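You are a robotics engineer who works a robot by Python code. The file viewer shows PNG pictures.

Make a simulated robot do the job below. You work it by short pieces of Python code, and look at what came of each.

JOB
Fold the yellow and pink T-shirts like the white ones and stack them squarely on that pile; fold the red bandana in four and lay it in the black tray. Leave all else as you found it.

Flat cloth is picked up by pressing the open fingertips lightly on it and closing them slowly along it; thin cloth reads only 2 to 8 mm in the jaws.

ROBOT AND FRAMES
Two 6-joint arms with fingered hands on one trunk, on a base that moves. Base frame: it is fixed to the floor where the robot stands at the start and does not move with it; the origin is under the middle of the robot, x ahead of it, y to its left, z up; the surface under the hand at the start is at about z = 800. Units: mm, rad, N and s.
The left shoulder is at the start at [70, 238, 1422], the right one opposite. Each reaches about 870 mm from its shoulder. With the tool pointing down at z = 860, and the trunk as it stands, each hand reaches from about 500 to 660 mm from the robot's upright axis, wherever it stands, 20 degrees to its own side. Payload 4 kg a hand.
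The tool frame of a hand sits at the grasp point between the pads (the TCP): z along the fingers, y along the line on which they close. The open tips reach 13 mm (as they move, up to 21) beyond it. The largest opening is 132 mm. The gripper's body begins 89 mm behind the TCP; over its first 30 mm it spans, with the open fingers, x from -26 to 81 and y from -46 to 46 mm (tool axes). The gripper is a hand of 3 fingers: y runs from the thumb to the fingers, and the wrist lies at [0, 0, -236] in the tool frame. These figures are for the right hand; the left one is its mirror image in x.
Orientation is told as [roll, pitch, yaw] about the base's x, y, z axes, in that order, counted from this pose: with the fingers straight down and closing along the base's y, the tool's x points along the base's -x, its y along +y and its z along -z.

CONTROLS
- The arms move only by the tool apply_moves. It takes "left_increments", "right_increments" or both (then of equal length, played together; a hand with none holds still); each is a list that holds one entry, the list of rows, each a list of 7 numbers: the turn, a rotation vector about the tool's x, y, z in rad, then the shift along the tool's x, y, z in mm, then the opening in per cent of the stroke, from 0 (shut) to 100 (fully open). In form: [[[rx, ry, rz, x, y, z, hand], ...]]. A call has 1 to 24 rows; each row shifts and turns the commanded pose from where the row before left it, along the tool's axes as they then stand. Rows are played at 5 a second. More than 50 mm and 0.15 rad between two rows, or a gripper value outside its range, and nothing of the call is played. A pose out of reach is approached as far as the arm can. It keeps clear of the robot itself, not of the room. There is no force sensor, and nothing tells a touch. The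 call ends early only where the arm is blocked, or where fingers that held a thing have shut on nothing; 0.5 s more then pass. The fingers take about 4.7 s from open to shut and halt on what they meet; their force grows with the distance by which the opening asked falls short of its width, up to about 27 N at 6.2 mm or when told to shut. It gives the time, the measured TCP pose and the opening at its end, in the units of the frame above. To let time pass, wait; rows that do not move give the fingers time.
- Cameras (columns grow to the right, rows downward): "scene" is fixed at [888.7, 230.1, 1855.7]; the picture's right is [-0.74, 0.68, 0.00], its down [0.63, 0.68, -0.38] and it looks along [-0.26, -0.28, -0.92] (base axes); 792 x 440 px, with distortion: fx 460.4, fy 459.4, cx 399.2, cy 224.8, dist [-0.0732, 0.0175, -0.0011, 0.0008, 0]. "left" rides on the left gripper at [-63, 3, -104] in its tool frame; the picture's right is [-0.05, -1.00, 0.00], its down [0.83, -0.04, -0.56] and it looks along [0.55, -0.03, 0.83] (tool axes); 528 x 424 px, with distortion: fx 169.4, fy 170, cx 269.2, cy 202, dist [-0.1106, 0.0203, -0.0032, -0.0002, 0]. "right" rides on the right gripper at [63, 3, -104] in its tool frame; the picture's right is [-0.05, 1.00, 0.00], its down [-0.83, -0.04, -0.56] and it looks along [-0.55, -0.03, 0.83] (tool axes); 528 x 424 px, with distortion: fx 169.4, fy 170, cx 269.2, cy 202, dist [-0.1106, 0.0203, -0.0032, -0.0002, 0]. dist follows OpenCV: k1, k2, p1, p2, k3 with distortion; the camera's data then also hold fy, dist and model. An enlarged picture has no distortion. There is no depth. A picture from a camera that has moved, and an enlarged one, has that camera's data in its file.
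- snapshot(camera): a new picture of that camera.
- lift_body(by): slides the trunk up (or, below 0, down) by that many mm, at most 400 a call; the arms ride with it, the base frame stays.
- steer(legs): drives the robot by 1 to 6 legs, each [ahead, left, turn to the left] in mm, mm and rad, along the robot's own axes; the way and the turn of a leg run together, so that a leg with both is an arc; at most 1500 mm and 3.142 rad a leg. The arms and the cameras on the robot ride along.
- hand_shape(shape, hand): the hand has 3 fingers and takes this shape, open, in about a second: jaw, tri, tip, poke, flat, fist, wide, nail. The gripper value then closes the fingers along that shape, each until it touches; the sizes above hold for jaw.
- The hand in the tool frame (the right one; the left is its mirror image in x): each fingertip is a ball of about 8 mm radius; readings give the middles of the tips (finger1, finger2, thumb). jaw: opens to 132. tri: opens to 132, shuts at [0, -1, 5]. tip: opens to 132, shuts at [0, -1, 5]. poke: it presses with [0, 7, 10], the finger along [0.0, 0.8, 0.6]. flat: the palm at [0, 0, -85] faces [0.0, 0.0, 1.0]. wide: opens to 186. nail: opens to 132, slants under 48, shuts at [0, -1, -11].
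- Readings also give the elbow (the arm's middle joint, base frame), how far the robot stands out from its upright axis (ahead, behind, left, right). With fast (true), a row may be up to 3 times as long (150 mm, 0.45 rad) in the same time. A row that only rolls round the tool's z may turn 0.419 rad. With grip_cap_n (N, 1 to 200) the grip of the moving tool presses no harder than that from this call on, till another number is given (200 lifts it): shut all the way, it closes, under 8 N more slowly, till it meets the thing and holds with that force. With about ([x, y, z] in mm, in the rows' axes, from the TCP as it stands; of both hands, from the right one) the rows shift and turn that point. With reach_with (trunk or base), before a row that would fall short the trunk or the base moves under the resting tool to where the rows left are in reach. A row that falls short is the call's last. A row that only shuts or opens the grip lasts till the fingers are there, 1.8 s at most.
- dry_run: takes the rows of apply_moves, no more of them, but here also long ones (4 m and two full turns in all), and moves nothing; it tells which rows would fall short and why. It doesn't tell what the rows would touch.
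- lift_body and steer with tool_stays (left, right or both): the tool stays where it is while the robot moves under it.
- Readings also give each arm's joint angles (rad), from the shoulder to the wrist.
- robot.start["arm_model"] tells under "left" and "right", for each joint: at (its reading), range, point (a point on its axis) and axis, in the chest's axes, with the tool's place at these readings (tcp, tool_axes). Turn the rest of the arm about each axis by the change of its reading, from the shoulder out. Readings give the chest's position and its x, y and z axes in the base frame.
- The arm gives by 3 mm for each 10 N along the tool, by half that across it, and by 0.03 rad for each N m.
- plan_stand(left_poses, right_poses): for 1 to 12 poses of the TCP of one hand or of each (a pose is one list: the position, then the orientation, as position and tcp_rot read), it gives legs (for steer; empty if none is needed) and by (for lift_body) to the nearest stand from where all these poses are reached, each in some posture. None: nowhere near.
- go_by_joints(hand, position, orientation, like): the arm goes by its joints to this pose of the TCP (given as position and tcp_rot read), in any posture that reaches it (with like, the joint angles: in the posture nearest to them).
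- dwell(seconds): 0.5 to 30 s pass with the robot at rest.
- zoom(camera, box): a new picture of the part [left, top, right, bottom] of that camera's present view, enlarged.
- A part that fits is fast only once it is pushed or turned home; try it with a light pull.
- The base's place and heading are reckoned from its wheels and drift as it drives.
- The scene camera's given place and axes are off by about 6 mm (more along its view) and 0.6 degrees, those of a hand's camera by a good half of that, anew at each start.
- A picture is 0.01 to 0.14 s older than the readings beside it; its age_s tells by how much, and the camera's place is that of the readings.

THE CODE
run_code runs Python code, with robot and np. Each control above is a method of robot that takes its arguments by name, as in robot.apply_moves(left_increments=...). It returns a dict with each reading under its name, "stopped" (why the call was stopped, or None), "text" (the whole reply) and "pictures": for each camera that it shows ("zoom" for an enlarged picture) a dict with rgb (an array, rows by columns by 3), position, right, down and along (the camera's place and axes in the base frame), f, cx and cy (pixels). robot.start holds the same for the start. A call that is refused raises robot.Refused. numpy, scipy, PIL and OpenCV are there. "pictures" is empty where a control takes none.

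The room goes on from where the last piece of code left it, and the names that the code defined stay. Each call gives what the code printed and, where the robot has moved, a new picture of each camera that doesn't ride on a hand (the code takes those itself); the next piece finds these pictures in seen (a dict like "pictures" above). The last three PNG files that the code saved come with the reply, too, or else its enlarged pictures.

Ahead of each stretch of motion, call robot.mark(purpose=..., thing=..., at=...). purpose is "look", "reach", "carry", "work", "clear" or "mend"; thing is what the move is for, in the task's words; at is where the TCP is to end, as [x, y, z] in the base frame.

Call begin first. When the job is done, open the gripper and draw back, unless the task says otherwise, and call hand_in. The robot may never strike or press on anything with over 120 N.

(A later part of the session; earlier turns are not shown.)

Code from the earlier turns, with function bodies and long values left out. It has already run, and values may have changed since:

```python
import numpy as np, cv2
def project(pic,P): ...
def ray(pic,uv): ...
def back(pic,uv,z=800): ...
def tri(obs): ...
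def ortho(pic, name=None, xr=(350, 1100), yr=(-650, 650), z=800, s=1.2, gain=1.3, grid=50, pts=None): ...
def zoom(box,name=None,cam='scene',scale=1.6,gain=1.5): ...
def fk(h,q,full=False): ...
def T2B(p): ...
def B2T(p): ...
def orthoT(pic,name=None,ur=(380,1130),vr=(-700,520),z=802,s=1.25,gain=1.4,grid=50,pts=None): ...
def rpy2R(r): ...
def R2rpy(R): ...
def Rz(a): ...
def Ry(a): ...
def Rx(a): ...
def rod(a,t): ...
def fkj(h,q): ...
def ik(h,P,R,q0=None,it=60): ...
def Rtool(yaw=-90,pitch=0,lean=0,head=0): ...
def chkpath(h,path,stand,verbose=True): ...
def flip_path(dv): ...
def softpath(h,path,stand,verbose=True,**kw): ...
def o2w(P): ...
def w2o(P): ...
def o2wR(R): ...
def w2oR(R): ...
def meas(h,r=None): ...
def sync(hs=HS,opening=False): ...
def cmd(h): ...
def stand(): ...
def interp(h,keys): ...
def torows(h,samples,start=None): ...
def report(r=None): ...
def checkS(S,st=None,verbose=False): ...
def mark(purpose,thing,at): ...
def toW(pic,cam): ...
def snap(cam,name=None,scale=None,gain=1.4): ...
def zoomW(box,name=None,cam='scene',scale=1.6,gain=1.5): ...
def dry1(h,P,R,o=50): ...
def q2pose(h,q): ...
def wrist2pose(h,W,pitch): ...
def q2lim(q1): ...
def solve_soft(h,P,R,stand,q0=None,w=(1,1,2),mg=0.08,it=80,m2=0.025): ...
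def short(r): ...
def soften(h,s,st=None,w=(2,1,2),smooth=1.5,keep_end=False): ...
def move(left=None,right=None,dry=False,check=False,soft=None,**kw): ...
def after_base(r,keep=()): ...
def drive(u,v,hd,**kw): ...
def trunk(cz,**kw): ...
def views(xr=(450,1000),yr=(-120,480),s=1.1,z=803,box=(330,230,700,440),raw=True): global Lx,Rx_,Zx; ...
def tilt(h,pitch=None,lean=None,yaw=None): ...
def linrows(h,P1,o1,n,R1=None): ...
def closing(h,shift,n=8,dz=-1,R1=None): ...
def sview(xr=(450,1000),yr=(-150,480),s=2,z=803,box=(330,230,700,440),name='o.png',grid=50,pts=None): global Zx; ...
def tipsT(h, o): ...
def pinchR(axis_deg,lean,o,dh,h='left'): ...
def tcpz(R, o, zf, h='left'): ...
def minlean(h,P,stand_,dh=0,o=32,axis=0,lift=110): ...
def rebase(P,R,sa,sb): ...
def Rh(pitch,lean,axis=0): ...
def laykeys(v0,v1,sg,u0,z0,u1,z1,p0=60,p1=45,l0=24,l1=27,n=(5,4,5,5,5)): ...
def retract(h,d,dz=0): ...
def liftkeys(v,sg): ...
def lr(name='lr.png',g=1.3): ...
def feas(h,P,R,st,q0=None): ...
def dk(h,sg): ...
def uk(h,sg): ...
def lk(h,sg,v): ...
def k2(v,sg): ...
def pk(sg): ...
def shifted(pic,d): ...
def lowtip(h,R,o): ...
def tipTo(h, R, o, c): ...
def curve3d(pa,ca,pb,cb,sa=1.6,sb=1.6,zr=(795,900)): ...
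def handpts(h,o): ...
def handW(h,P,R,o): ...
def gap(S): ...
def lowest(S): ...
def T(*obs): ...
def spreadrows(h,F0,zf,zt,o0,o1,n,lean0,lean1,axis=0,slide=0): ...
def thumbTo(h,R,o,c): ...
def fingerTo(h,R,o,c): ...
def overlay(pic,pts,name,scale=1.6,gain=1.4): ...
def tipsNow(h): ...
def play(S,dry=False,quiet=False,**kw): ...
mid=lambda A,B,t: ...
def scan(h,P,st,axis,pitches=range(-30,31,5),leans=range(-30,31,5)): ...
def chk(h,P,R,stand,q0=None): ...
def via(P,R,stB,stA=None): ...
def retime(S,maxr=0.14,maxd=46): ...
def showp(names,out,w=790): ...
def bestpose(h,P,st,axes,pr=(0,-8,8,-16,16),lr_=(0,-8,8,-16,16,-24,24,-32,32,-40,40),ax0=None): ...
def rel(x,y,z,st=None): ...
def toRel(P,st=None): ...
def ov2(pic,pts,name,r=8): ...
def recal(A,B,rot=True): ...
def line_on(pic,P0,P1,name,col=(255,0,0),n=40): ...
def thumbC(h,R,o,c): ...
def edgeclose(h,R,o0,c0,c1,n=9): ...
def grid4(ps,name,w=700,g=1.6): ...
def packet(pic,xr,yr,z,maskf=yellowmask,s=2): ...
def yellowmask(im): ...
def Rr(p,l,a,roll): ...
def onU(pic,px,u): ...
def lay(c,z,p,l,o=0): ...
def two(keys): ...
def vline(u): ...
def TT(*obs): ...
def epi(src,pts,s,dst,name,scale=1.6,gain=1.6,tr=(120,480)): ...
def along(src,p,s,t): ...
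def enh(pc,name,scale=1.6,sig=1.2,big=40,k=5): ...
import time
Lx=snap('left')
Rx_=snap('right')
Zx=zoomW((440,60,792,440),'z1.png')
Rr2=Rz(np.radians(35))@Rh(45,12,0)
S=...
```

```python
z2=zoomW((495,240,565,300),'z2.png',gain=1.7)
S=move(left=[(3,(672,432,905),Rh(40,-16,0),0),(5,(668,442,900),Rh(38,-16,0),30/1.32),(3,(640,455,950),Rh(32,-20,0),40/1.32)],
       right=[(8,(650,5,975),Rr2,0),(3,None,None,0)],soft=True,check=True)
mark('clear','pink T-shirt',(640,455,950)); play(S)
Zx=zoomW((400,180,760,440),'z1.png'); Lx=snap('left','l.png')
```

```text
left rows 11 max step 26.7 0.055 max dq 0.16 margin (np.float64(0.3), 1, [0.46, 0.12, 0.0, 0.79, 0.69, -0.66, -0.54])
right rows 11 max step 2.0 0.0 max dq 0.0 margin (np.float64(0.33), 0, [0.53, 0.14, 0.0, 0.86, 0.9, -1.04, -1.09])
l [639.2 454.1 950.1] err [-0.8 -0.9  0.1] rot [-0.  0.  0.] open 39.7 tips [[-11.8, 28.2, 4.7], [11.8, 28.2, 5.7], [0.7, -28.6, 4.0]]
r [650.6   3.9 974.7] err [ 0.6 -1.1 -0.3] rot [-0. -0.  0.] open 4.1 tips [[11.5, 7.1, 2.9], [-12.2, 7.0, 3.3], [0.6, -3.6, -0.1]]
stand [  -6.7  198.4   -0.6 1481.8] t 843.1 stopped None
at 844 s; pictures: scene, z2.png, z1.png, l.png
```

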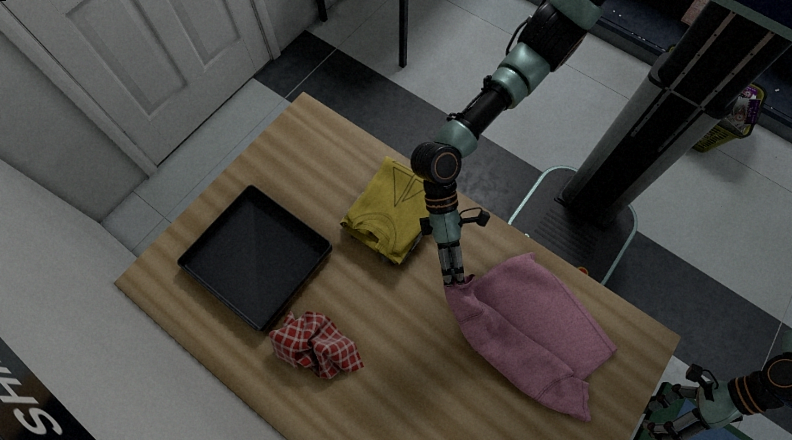

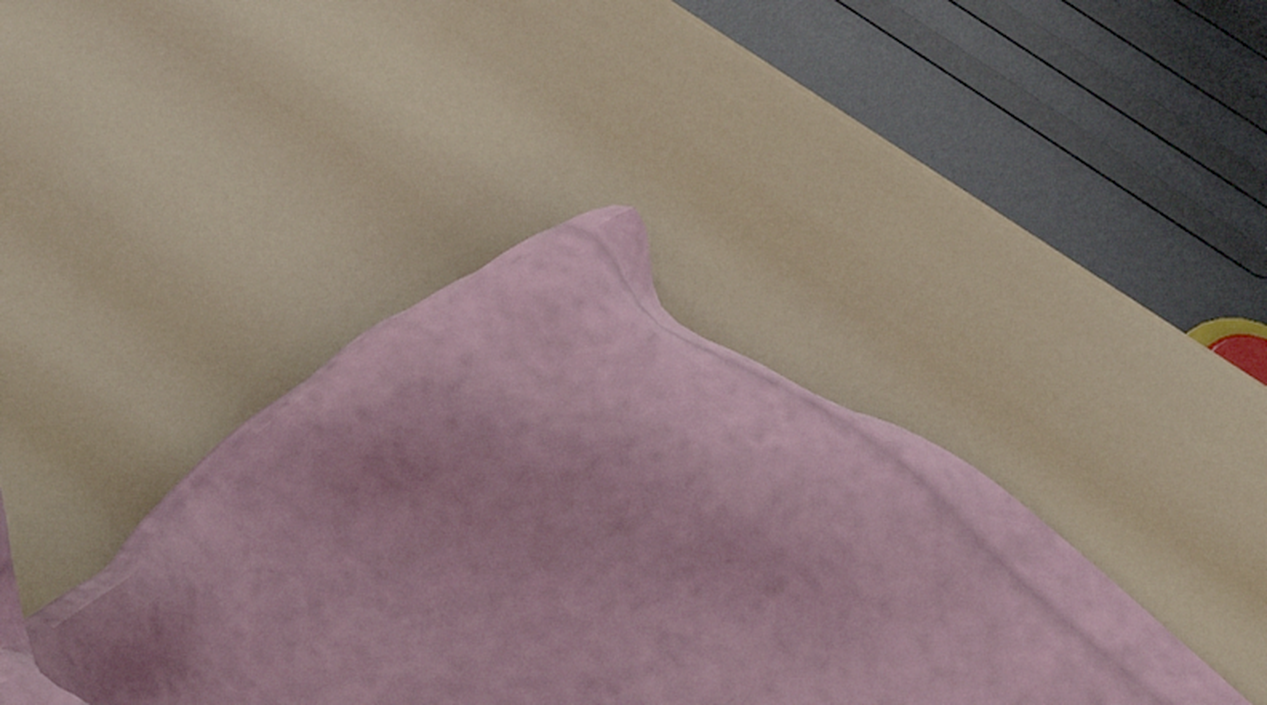

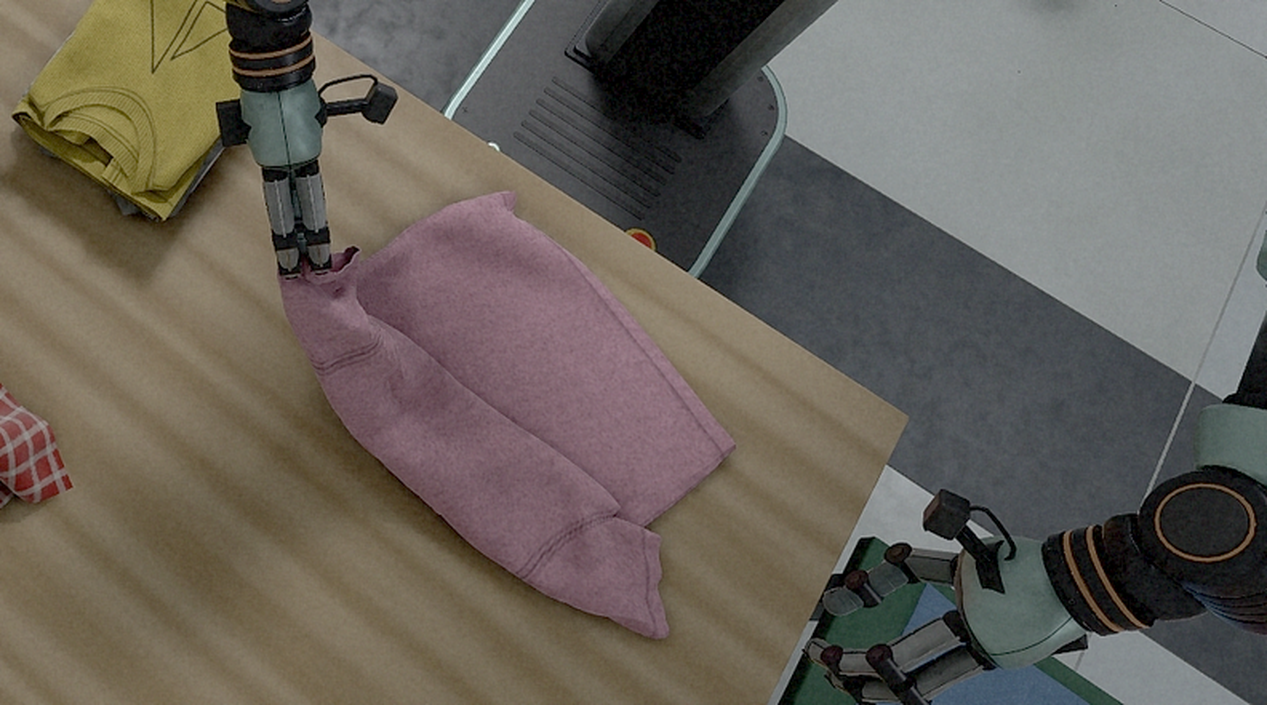

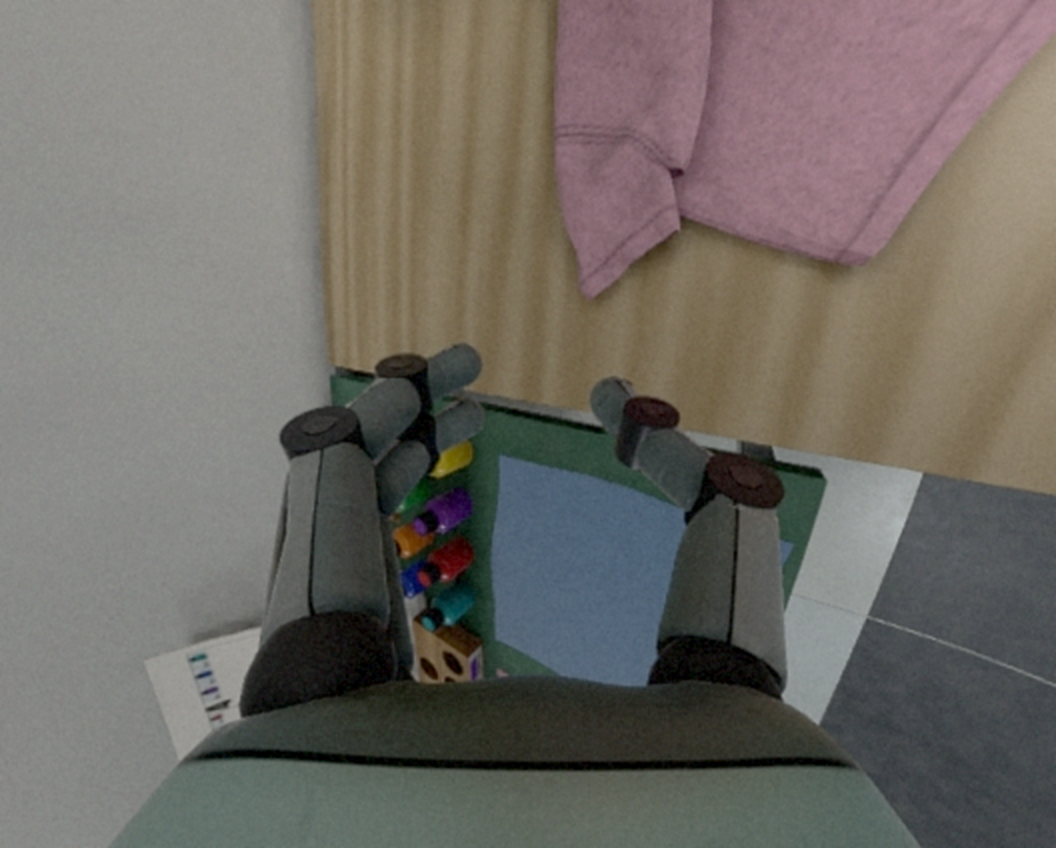

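```python
stB=(-25,0,0,1481.8)
Rv=Rh(52,-30,0); Pv=(345,150,890)
Rr3=Rz(np.radians(35))@Rh(40,16,0)
print(feas('left',Pv,Rv,stB),feas('right',(575,-45,965),Rr3,stB))
Pa,Ra=via(Pv,Rv,stB)
mark('reach','pink T-shirt',(430,105,820))
S=move(left=[(6,(500,410,945),Rh(42,-25,0),40/1.32),(6,Pa,Ra,40/1.32)],right=[(12,(575,-45,965),Rr3,0)],soft=True,check=True); play(S)
drive(-25,0,0,tool_stays='right')
Zx=zoomW((470,220,610,330),'z1.png',gain=1.7); Lx=snap('left','l.png')
uv=project(Lx,np.array([435,110,815.])); print(uv)
zl=zoomW((uv[0]-80,uv[1]-70,uv[0]+80,uv[1]+70),'zl.png',cam='left',scale=2)
```

```text
True True
left rows 12 max step 32.8 0.04 max dq 0.18 margin (np.float64(0.25), 11, [-0.5, 0.09, 0.0, 1.59, 1.35, -0.55, -1.21])
right rows 12 max step 10.0 0.012 max dq 0.03 margin (np.float64(0.35), 0, [0.5, 0.16, 0.0, 0.89, 0.92, -1.06, -1.08])
l [364.  343.5 890.5] err [-0.9 -1.   0.5] rot [ 0. -0.  0.] open 39.7 tips [[-11.8, 28.2, 4.7], [11.8, 28.2, 5.7], [0.7, -28.6, 4.0]]
r [575.6 -46.2 964.3] err [ 0.6 -1.2 -0.7] rot [ 0.01  0.   -0.  ] open 4.1 tips [[11.5, 7.1, 2.9], [-12.2, 7.0, 3.3], [0.6, -3.6, -0.1]]
stand [  -6.7  198.4   -0.6 1481.8] t 847.7 stopped None
l [345.9 147.1 890.5] err [0. 0. 0.] rot [0. 0. 0.] open 39.7 tips [[-11.8, 28.2, 4.7], [11.8, 28.2, 5.7], [0.7, -28.6, 4.0]]
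r [574.9 -49.5 964.2] err [0. 0. 0.] rot [0. 0. 0.] open 4.1 tips [[11.5, 7.1, 2.9], [-12.2, 7.0, 3.3], [0.6, -3.6, -0.1]]
stand [ -24.8    3.6    0.1 1481.8] t 852.7 stopped None
[271.56 167.02]
at 854 s; pictures: scene, z1.png, l.png, zl.png
```

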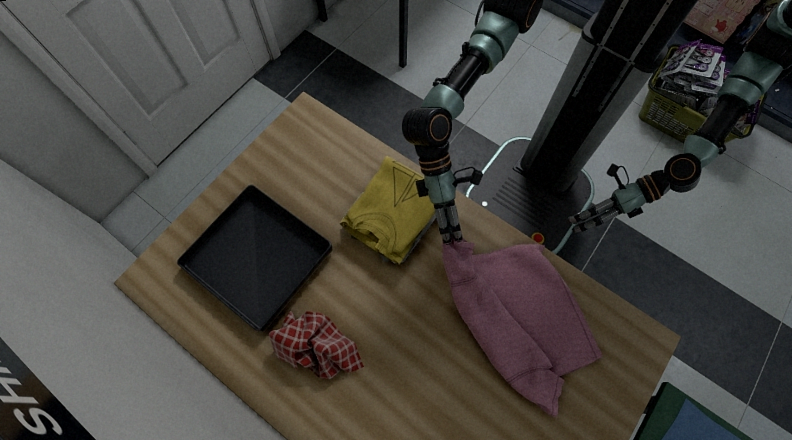

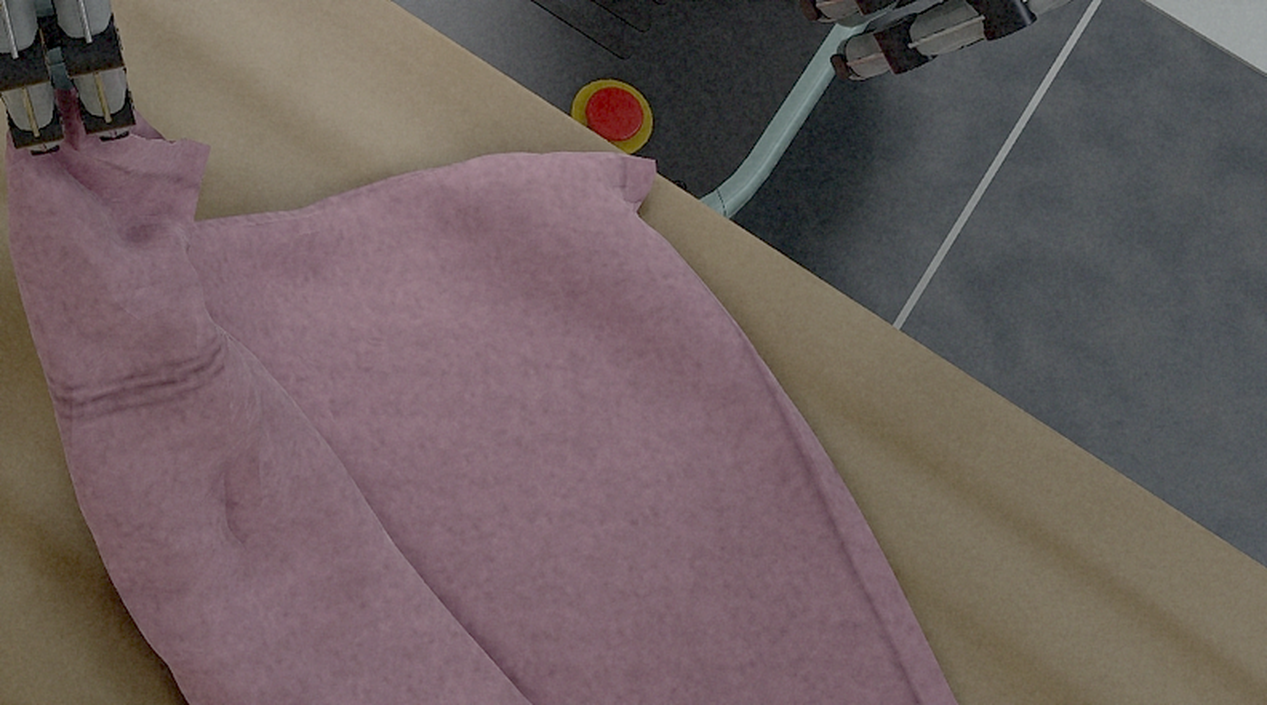

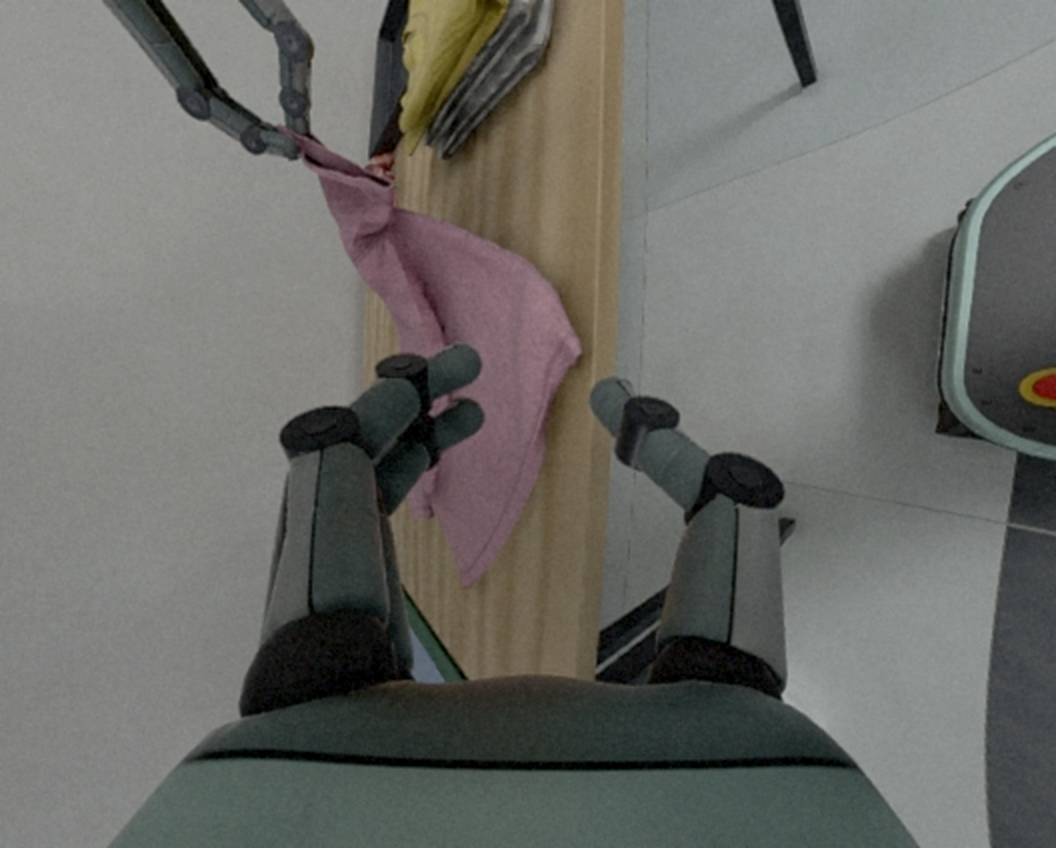

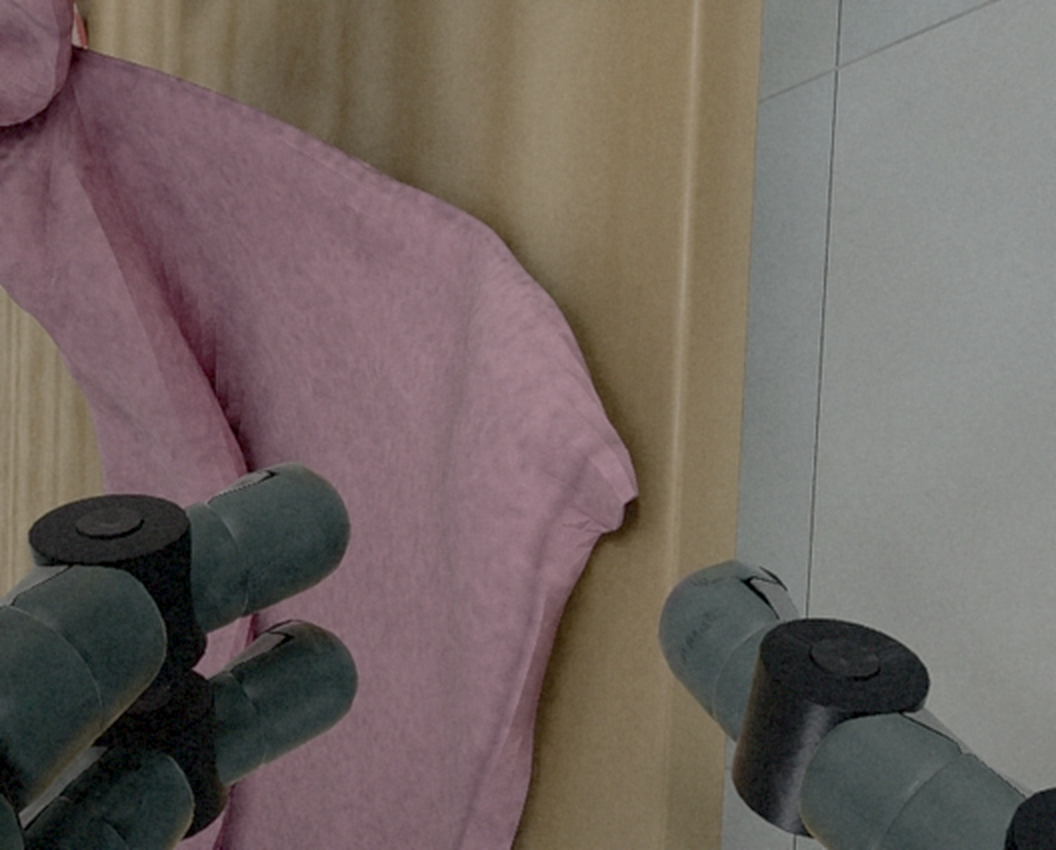

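```python
F1=TT((Zx,(655,161),1.6),(zl,(637,494),2))
F2=TT((Zx,(485,156),1.6),(zl,(482,222),2))
print(np.round(back(Zx,np.array([(200,220),(957,704)])/1.6,806)))
Sx=snap('scene'); ortho(Sx,'o.png',xr=(380,800),yr=(-120,480),z=806,s=2,gain=1.5)
print([ (p,l,bool(feas('left',(u,125,815),Rh(p,l,0),stand()))) for u in (490,415) for p in (15,25) for l in (-20,-28)])
```

```text
[400. 121. 812.] [[4.0, 3.1], [0.9, -6.8]]
[442.  62. 825.] [[-2.6, -3.6], [-0.7, 6.1]]
[[522.  -9. 806.]
 [513. 309. 806.]]
[(15, -20, True), (15, -28, True), (25, -20, True), (25, -28, True), (15, -20, True), (15, -28, True), (25, -20, True), (25, -28, True)]
at 856 s; pictures: o.png
```

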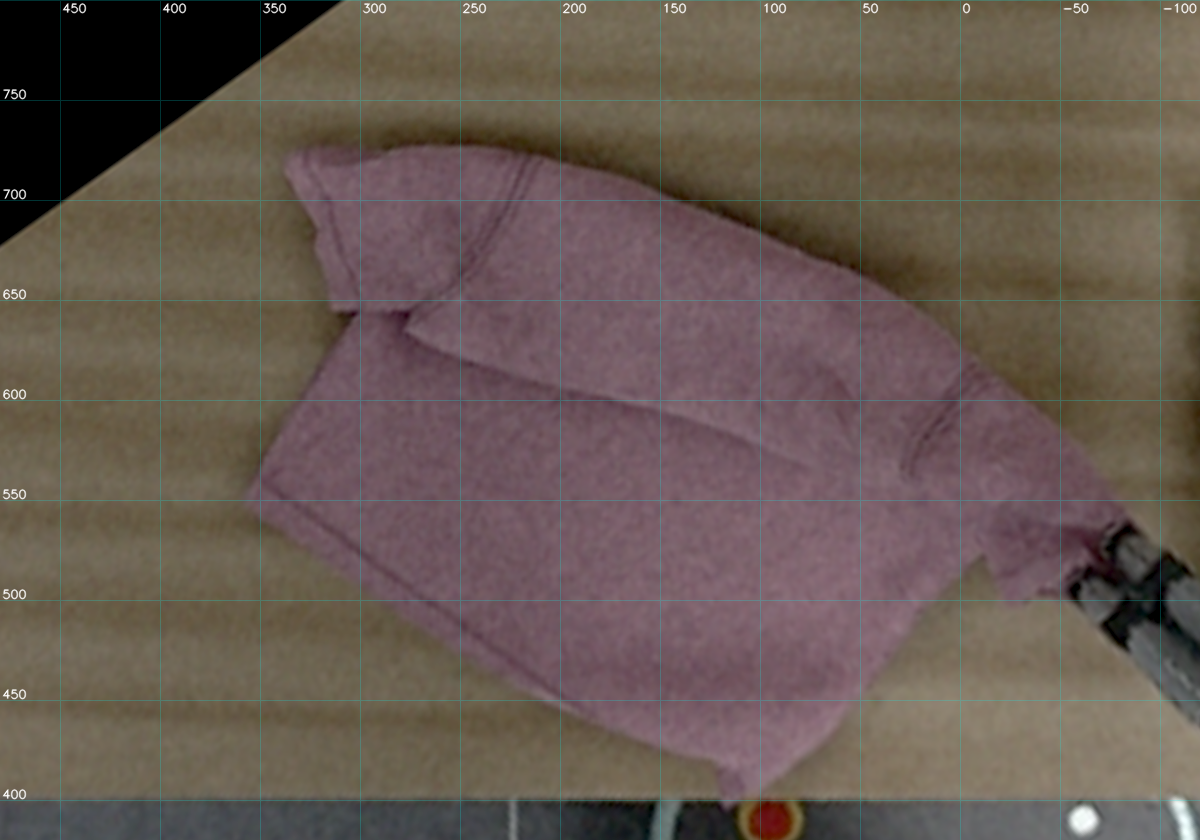

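```python
R1=Rh(20,-24,0); o=24
def th(c): return thumbTo('left',R1,o,c)
mark('work','pink T-shirt',th((420,132,802)))
RL=Rh(66,-32,0)
S=move(left=[(6,th((462,130,850)),R1,o/1.32),(3,th((472,128,802)),R1,o/1.32),(5,th((418,132,802)),R1,o/1.32),(2,th((412,134,835)),R1,o/1.32),(7,(305,135,850),RL,60/1.32)],soft=True,check=True)
print(lowest(S)); play(S)
Zx=zoomW((480,200,620,310),'z1.png',gain=1.7); Lx=snap('left','l.png')
uv=project(Lx,np.array([375,105,795.])); print(uv)
zl=zoomW((uv[0]-100,uv[1]-90,uv[0]+100,uv[1]+90),'zl.png',cam='left',scale=2)
```

```text
left rows 23 max step 29.8 0.167 max dq 0.56 margin (np.float64(0.13), 10, [0.14, -0.03, 0.0, 1.04, 0.5, -0.9, -0.34])
{'left': [858, 858, 858, 857, 854, 849, 834, 812, 801, 801, 801, 801, 801, 801, 817, 834, 832, 829, 824, 818, 813, 808, 802]}
l [304.6 134.5 850.3] err [-0.4 -0.5  0.3] rot [-0. -0. -0.] open 59.4 tips [[-12.7, 38.1, 5.1], [12.1, 37.9, 4.8], [0.3, -39.3, 4.0]]
r [574.8 -49.7 964.4] err [-0.1 -0.2  0.2] rot [0. 0. 0.] open 4.1 tips [[11.5, 7.1, 2.9], [-12.2, 7.0, 3.3], [0.6, -3.6, -0.1]]
stand [ -24.8    3.6    0.1 1481.8] t 862.1 stopped None
[286.09 173.05]
at 863 s; pictures: scene, z1.png, l.png, zl.png
```

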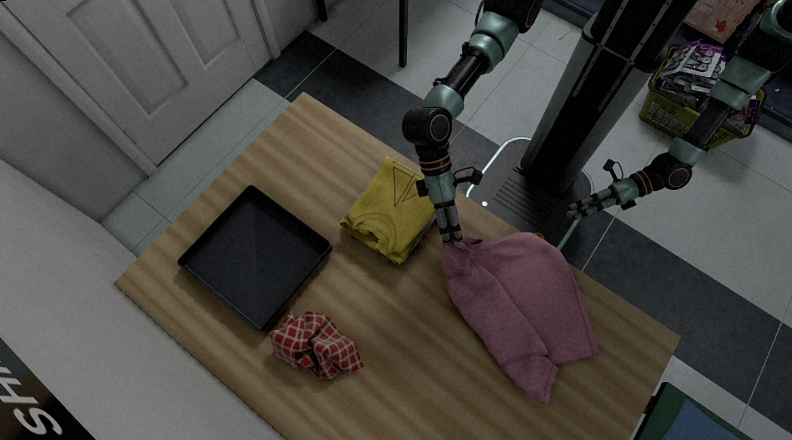

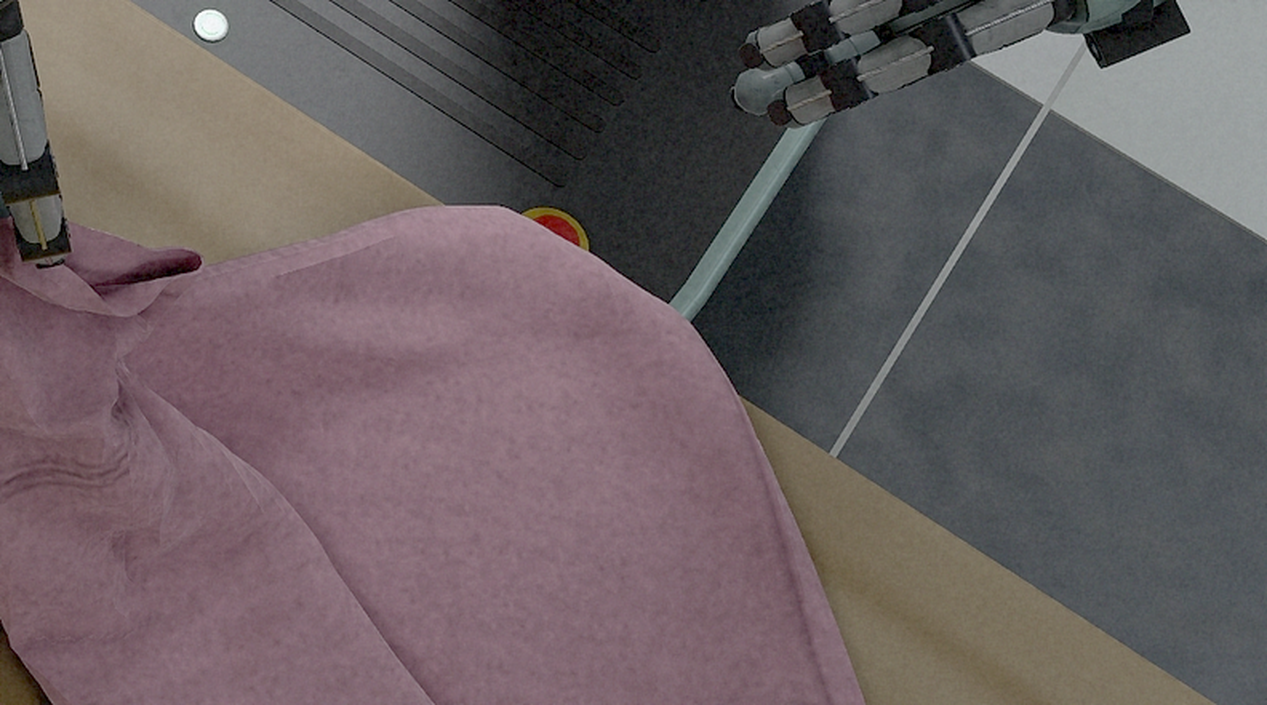

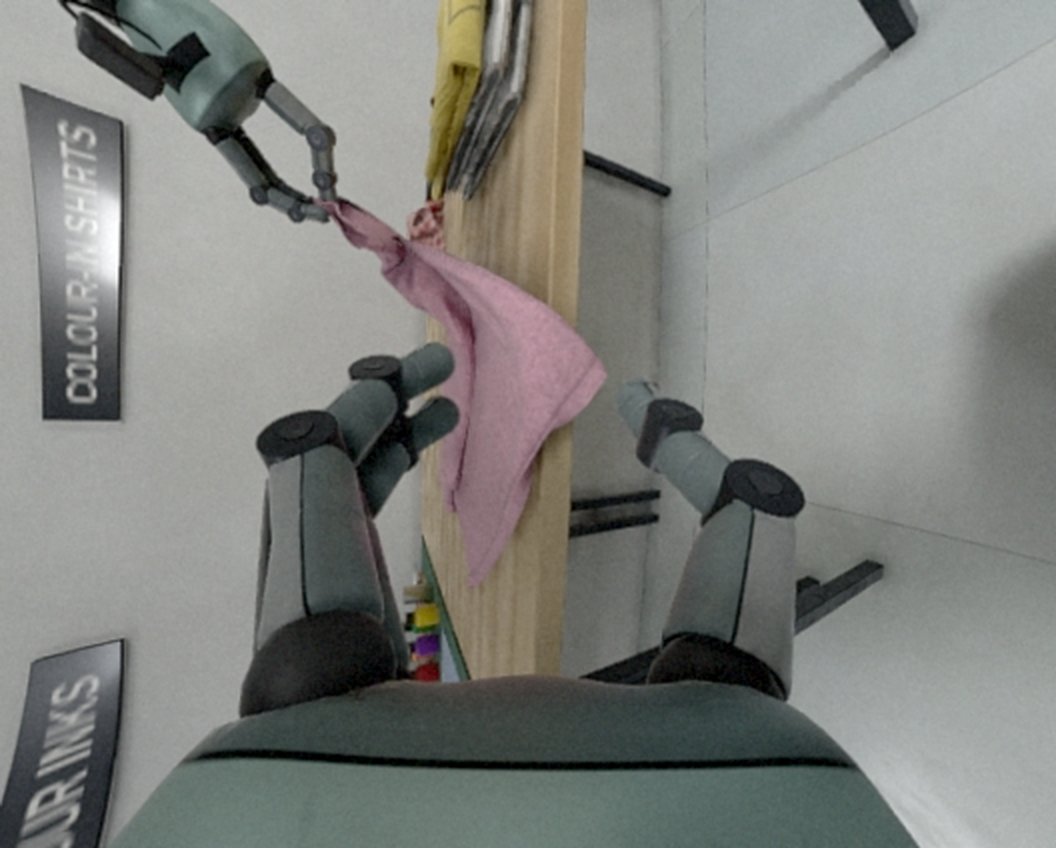

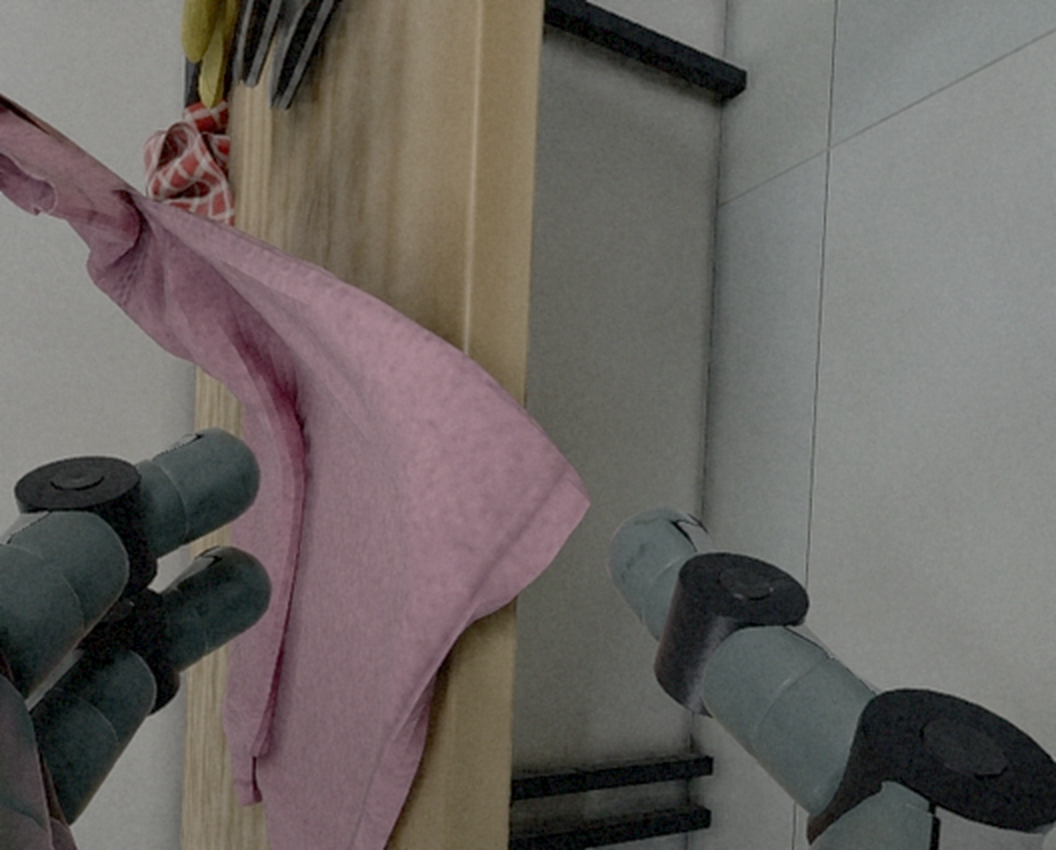

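```python
for u in (355,365,375): print(np.round(onU(zl,[np.array((590,502))*0.8,np.array((470,355))*0.8,np.array((515,598))*0.8],u)).tolist())
for z in (790,800,810): print(np.round(back(Zx,np.array([(505,208),(600,260),(680,312)])/1.6,z)).tolist())
print(np.round(back(zl,np.array([(478,100),(455,800)])/2,800)))
print([(l,bool(feas('left',(375,100,785),Rh(60,l,0),stand()))) for l in (-14,-18,-22,-26,-30)])
```

```text
[[355.0, 123.0, 783.0], [355.0, 89.0, 821.0], [355.0, 148.0, 805.0]]
[[365.0, 122.0, 775.0], [365.0, 86.0, 815.0], [365.0, 149.0, 799.0]]
[[375.0, 121.0, 768.0], [375.0, 84.0, 810.0], [375.0, 150.0, 792.0]]
[[380.0, 75.0, 790.0], [376.0, 116.0, 790.0], [377.0, 152.0, 790.0]]
[[385.0, 75.0, 800.0], [382.0, 116.0, 800.0], [382.0, 151.0, 800.0]]
[[390.0, 75.0, 810.0], [387.0, 115.0, 810.0], [387.0, 150.0, 810.0]]
[[398.   0. 800.]
 [392. 213. 800.]]
[(-14, False), (-18, True), (-22, True), (-26, True), (-30, True)]
at 863 s; pictures: none, as the robot has not moved
```

```python
R=Rh(62,-20,0); v=120; h='left'
a=interp(h,[(6,thumbC(h,R,70,(335,v,752)),R,70/1.32),(4,thumbC(h,R,70,(385,v,750)),R,70/1.32)])
K={h:soften(h,a+edgeclose(h,R,70,(385,v,750),(383,v,786),12))}
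checkS(K)
for P,Rx1,o in K['left'][5::2]: print(np.round(P+tipsT('left',max(o*1.32,3))@Rx1.T).tolist())
mark('reach','pink T-shirt',K['left'][-1][0]); play(K)
Zx=zoomW((480,200,620,310),'z1.png',gain=1.7)
zl=zoomW((170,100,370,280),'zl.png',cam='left',scale=2)
```

```text
left rows 24 max step 15.9 0.051 max dq 0.09 margin (np.float64(0.09), 23, [-0.19, -0.07, 0.0, 0.87, 2.39, -0.49, -2.53])
[[381.0, 131.0, 826.0], [373.0, 108.0, 830.0], [335.0, 120.0, 752.0]]
[[409.0, 131.0, 825.0], [401.0, 108.0, 829.0], [363.0, 120.0, 751.0]]
[[431.0, 131.0, 824.0], [423.0, 108.0, 828.0], [385.0, 120.0, 750.0]]
[[425.0, 131.0, 820.0], [418.0, 108.0, 824.0], [385.0, 120.0, 756.0]]
[[419.0, 131.0, 816.0], [412.0, 108.0, 819.0], [384.0, 120.0, 762.0]]
[[413.0, 131.0, 811.0], [406.0, 108.0, 815.0], [384.0, 120.0, 768.0]]
[[407.0, 131.0, 807.0], [400.0, 108.0, 811.0], [384.0, 120.0, 774.0]]
[[402.0, 131.0, 803.0], [394.0, 108.0, 806.0], [383.0, 120.0, 780.0]]
[[397.0, 131.0, 800.0], [389.0, 108.0, 804.0], [382.0, 120.0, 785.0]]
[[397.0, 131.0, 800.0], [389.0, 108.0, 804.0], [382.0, 120.0, 785.0]]
l [386.  120.8 800.1] err [ 1.9 -0.4  4.8] rot [-0.   -0.01 -0.01] open 8.9 tips [[-12.4, 11.1, 4.0], [12.5, 14.0, 5.0], [0.1, -1.2, -1.1]]
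r [574.3 -50.  964.4] err [-0.6 -0.5  0.2] rot [ 0. -0. -0.] open 4.1 tips [[11.5, 7.1, 2.9], [-12.2, 7.0, 3.3], [0.6, -3.6, -0.1]]
stand [ -24.8    3.6    0.1 1481.8] t 868.9 stopped None
at 869 s; pictures: scene, z1.png, zl.png
```

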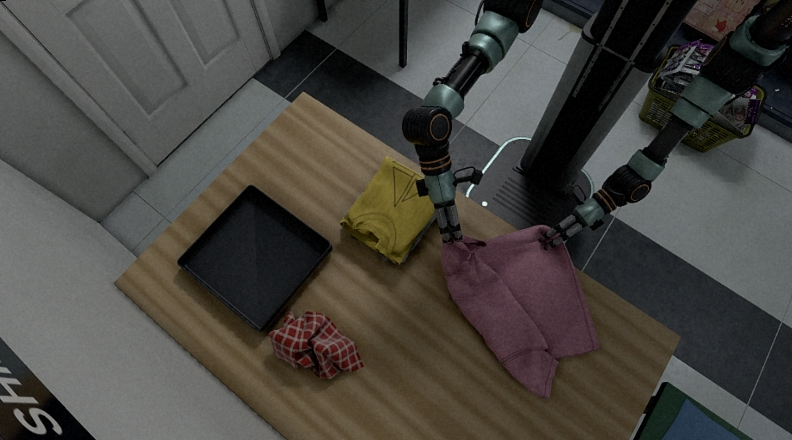

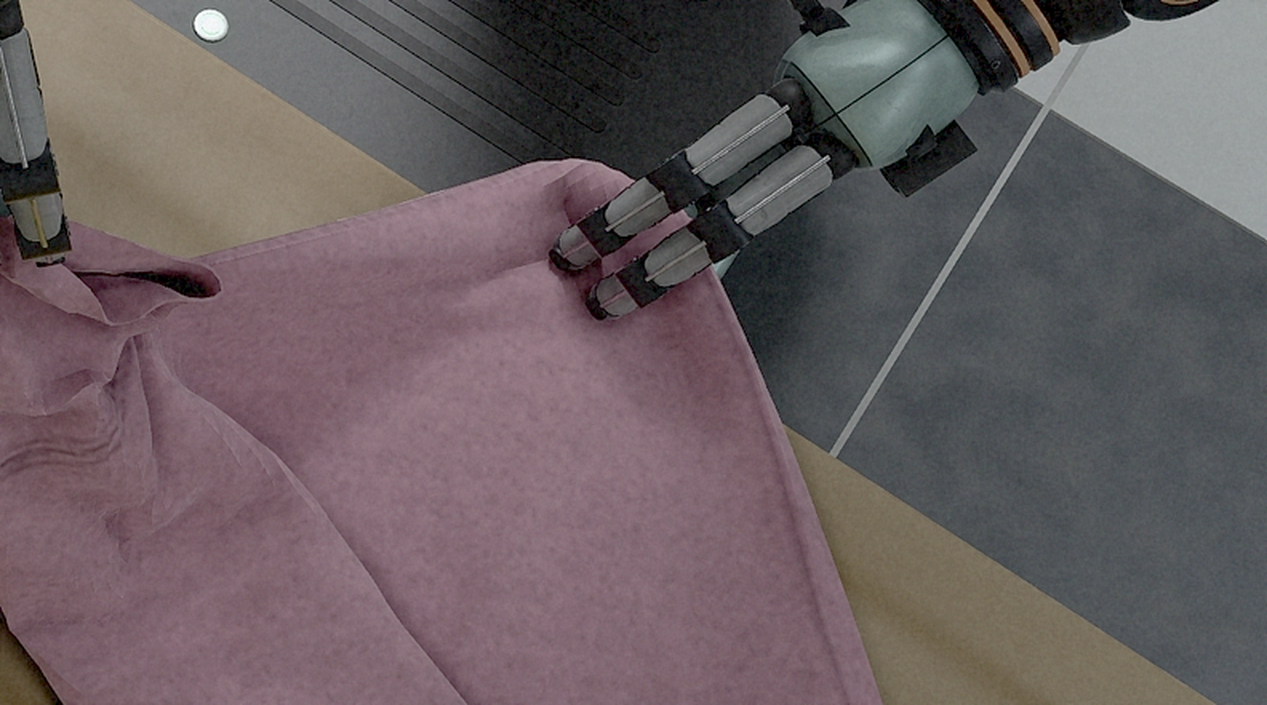

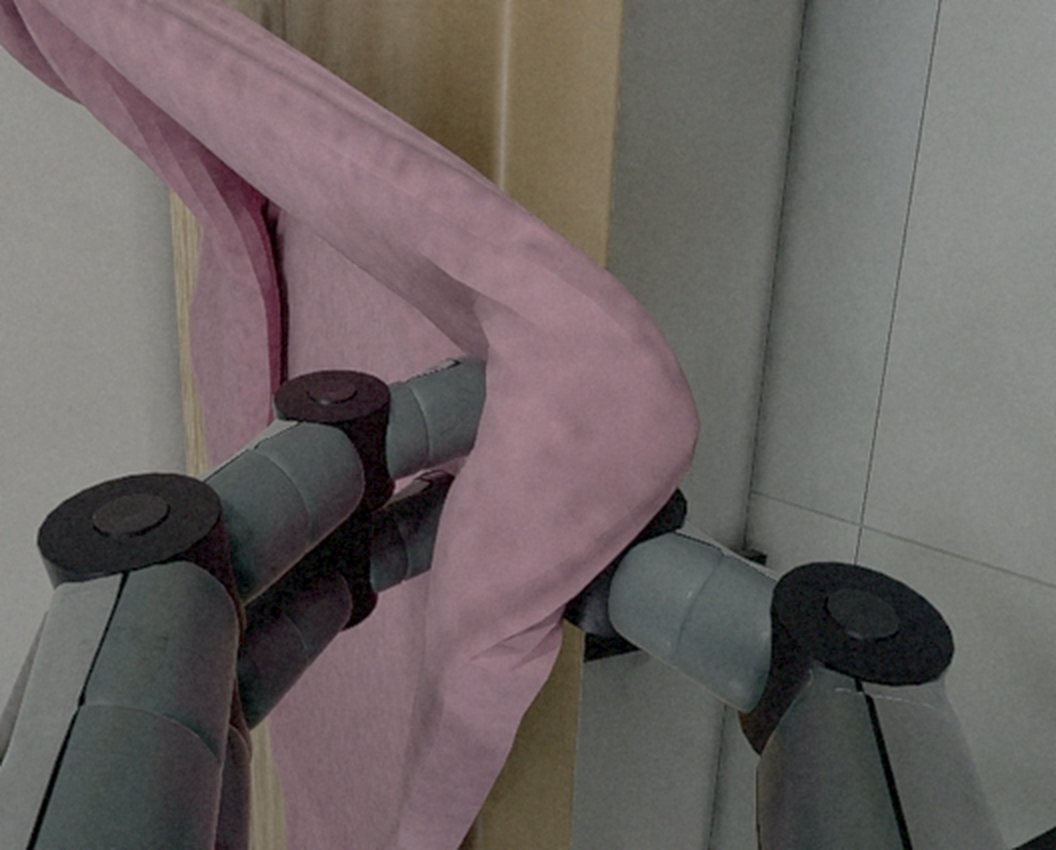

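```python
mark('mend','pink T-shirt',(320,122,785))
a=edgeclose(h,R,70,(372,v,742),(383,v,786),10)[:10][::-1][1:]+[(thumbC(h,R,70,(372,v,742)),R,70/1.32)]
a+=[(thumbC(h,R,70,c),R,70/1.32) for c in ((360,v,738),(340,v,738),(318,v,741),(305,v,744))]
K={h:soften(h,a)}; checkS(K); play(K)
Zx=zoomW((480,200,620,310),'z1.png',gain=1.7)
zl=zoomW((170,80,370,260),'zl.png',cam='left',scale=2)
```

```text
left rows 14 max step 22.2 0.0 max dq 0.07 margin (np.float64(0.09), 13, [-0.3, -0.07, 0.0, 0.88, 2.49, -0.58, -2.65])
l [321.8 121.1 785.3] err [-0.8 -0.1  1.1] rot [ 0.  0. -0.] open 69.4 tips [[-12.0, 42.7, 6.4], [12.3, 42.7, 4.8], [-0.5, -44.1, 4.2]]
r [574.7 -49.9 964.5] err [-0.3 -0.3  0.3] rot [0. 0. 0.] open 4.1 tips [[11.5, 7.1, 2.9], [-12.2, 7.0, 3.3], [0.6, -3.6, -0.1]]
stand [ -24.8    3.6    0.1 1481.8] t 872.6 stopped None
at 873 s; pictures: scene, z1.png, zl.png
```

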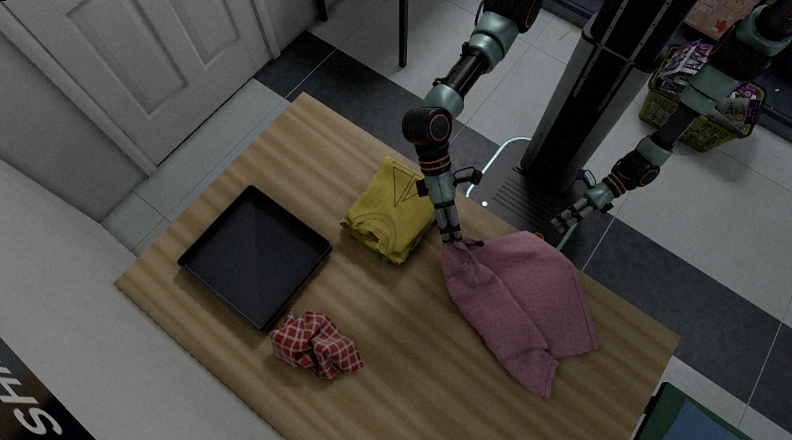

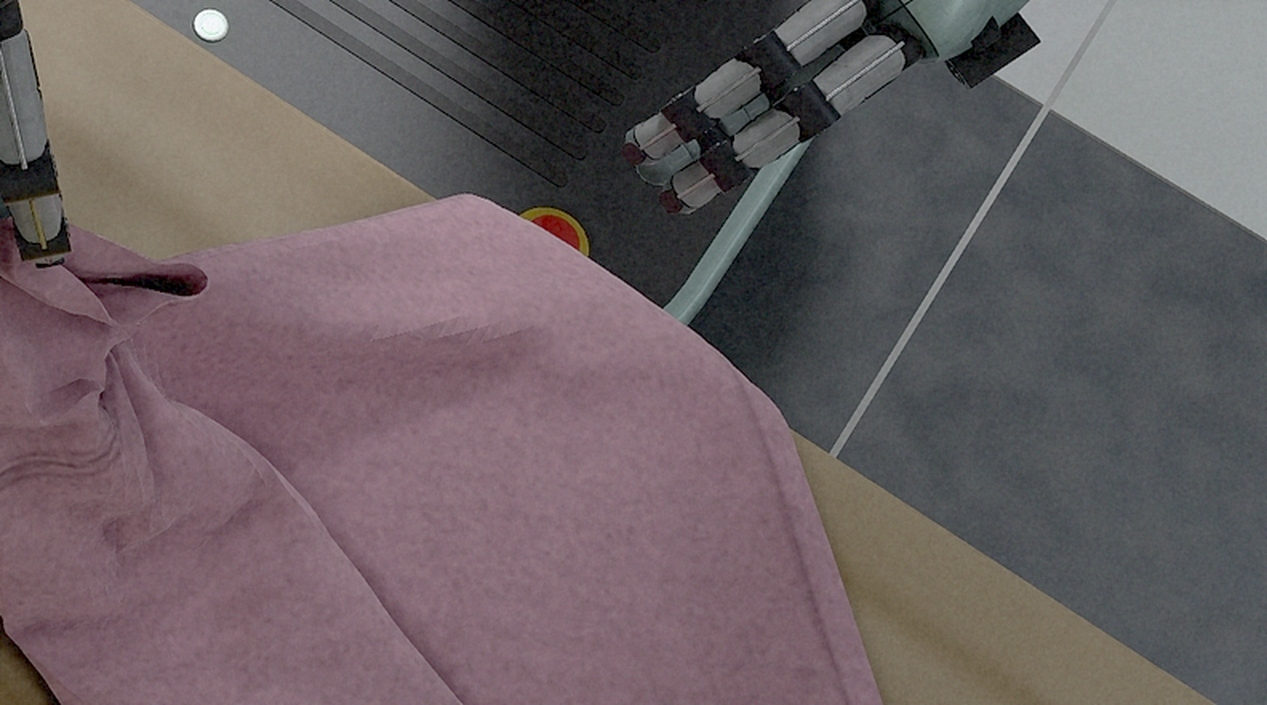

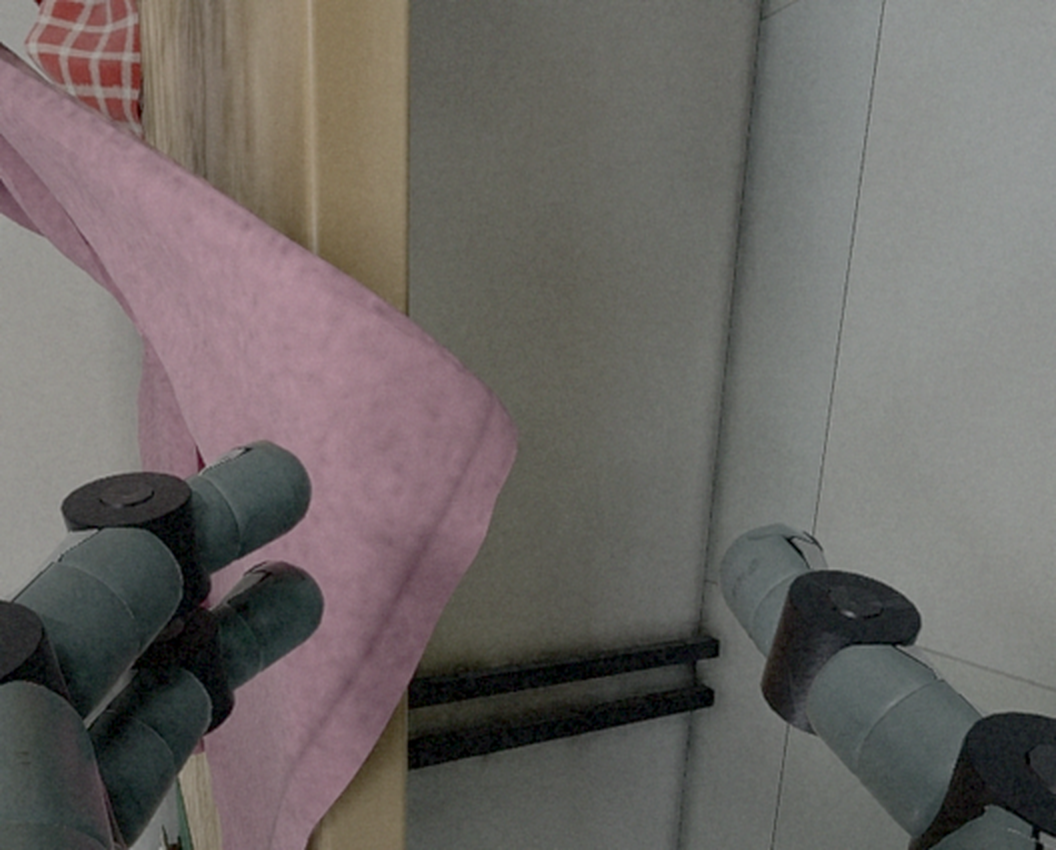

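```python
for u in (375,385,395): print(np.round(onU(zl,[np.array((518,440))*0.8,np.array((408,312))*0.8,np.array((412,680))*0.8],u)).tolist())
print(np.round(back(zl,np.array([(313,100),(316,240)])/2,800)),np.round(onU(zl,[np.array((408,100))*0.8],400)))
R=Rh(68,-23,0); v=122; o0=82
pa=[((345,v,731),82),((372,v,729),82),((394,v,729),82),((403,v,733),82)]
pb=[((403,v,741),77),((400,v,749),71),((395,v,756),65),((390,v,762),59),((384,v,767),53),((378,v,771),47),((373,v,775),41),((369,v,778),35),((366,v,780),29),((364,v,782),23),((362,v,783),17),((361,v,784),11),((360,v,785),5),((360,v,786),0),((360,v,786),0),((360,v,786),0)]
a=interp(h,[(3,thumbC(h,R,82,(318,v,734)),R,82/1.32)])+[(thumbC(h,R,o,c),R,o/1.32) for c,o in pa+pb]
K={h:soften(h,a)}; checkS(K)
for P,Rx1,o in K['left'][3::2]: print(np.round(P+tipsT('left',max(o*1.32,3))@Rx1.T).tolist())
```

```text
[[375.0, 106.0, 757.0], [375.0, 80.0, 785.0], [375.0, 163.0, 783.0]]
[[385.0, 107.0, 752.0], [385.0, 79.0, 781.0], [385.0, 167.0, 779.0]]
[[395.0, 108.0, 746.0], [395.0, 78.0, 778.0], [395.0, 171.0, 776.0]]
[[392.  39. 800.]
 [391.  66. 800.]] [[400.  32. 776.]]
left rows 23 max step 27.2 0.049 max dq 0.19 margin (np.float64(-0.59), 16, [0.39, -0.04, 0.0, -0.39, 2.74, -1.2, -3.02])
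[[388.0, 132.0, 820.0], [380.0, 110.0, 824.0], [344.0, 122.0, 731.0]]
[[438.0, 132.0, 818.0], [429.0, 110.0, 821.0], [393.0, 123.0, 729.0]]
[[444.0, 132.0, 825.0], [436.0, 110.0, 829.0], [402.0, 122.0, 741.0]]
[[431.0, 132.0, 830.0], [423.0, 110.0, 833.0], [395.0, 122.0, 756.0]]
[[416.0, 132.0, 830.0], [407.0, 110.0, 833.0], [384.0, 122.0, 767.0]]
[[400.0, 132.0, 826.0], [392.0, 110.0, 830.0], [373.0, 122.0, 775.0]]
[[389.0, 132.0, 820.0], [380.0, 110.0, 824.0], [366.0, 122.0, 780.0]]
[[380.0, 132.0, 812.0], [372.0, 110.0, 816.0], [362.0, 122.0, 783.0]]
[[374.0, 132.0, 803.0], [365.0, 110.0, 807.0], [360.0, 122.0, 785.0]]
[[373.0, 132.0, 801.0], [364.0, 110.0, 804.0], [359.0, 122.0, 785.0]]
at 873 s; pictures: none, as the robot has not moved
```

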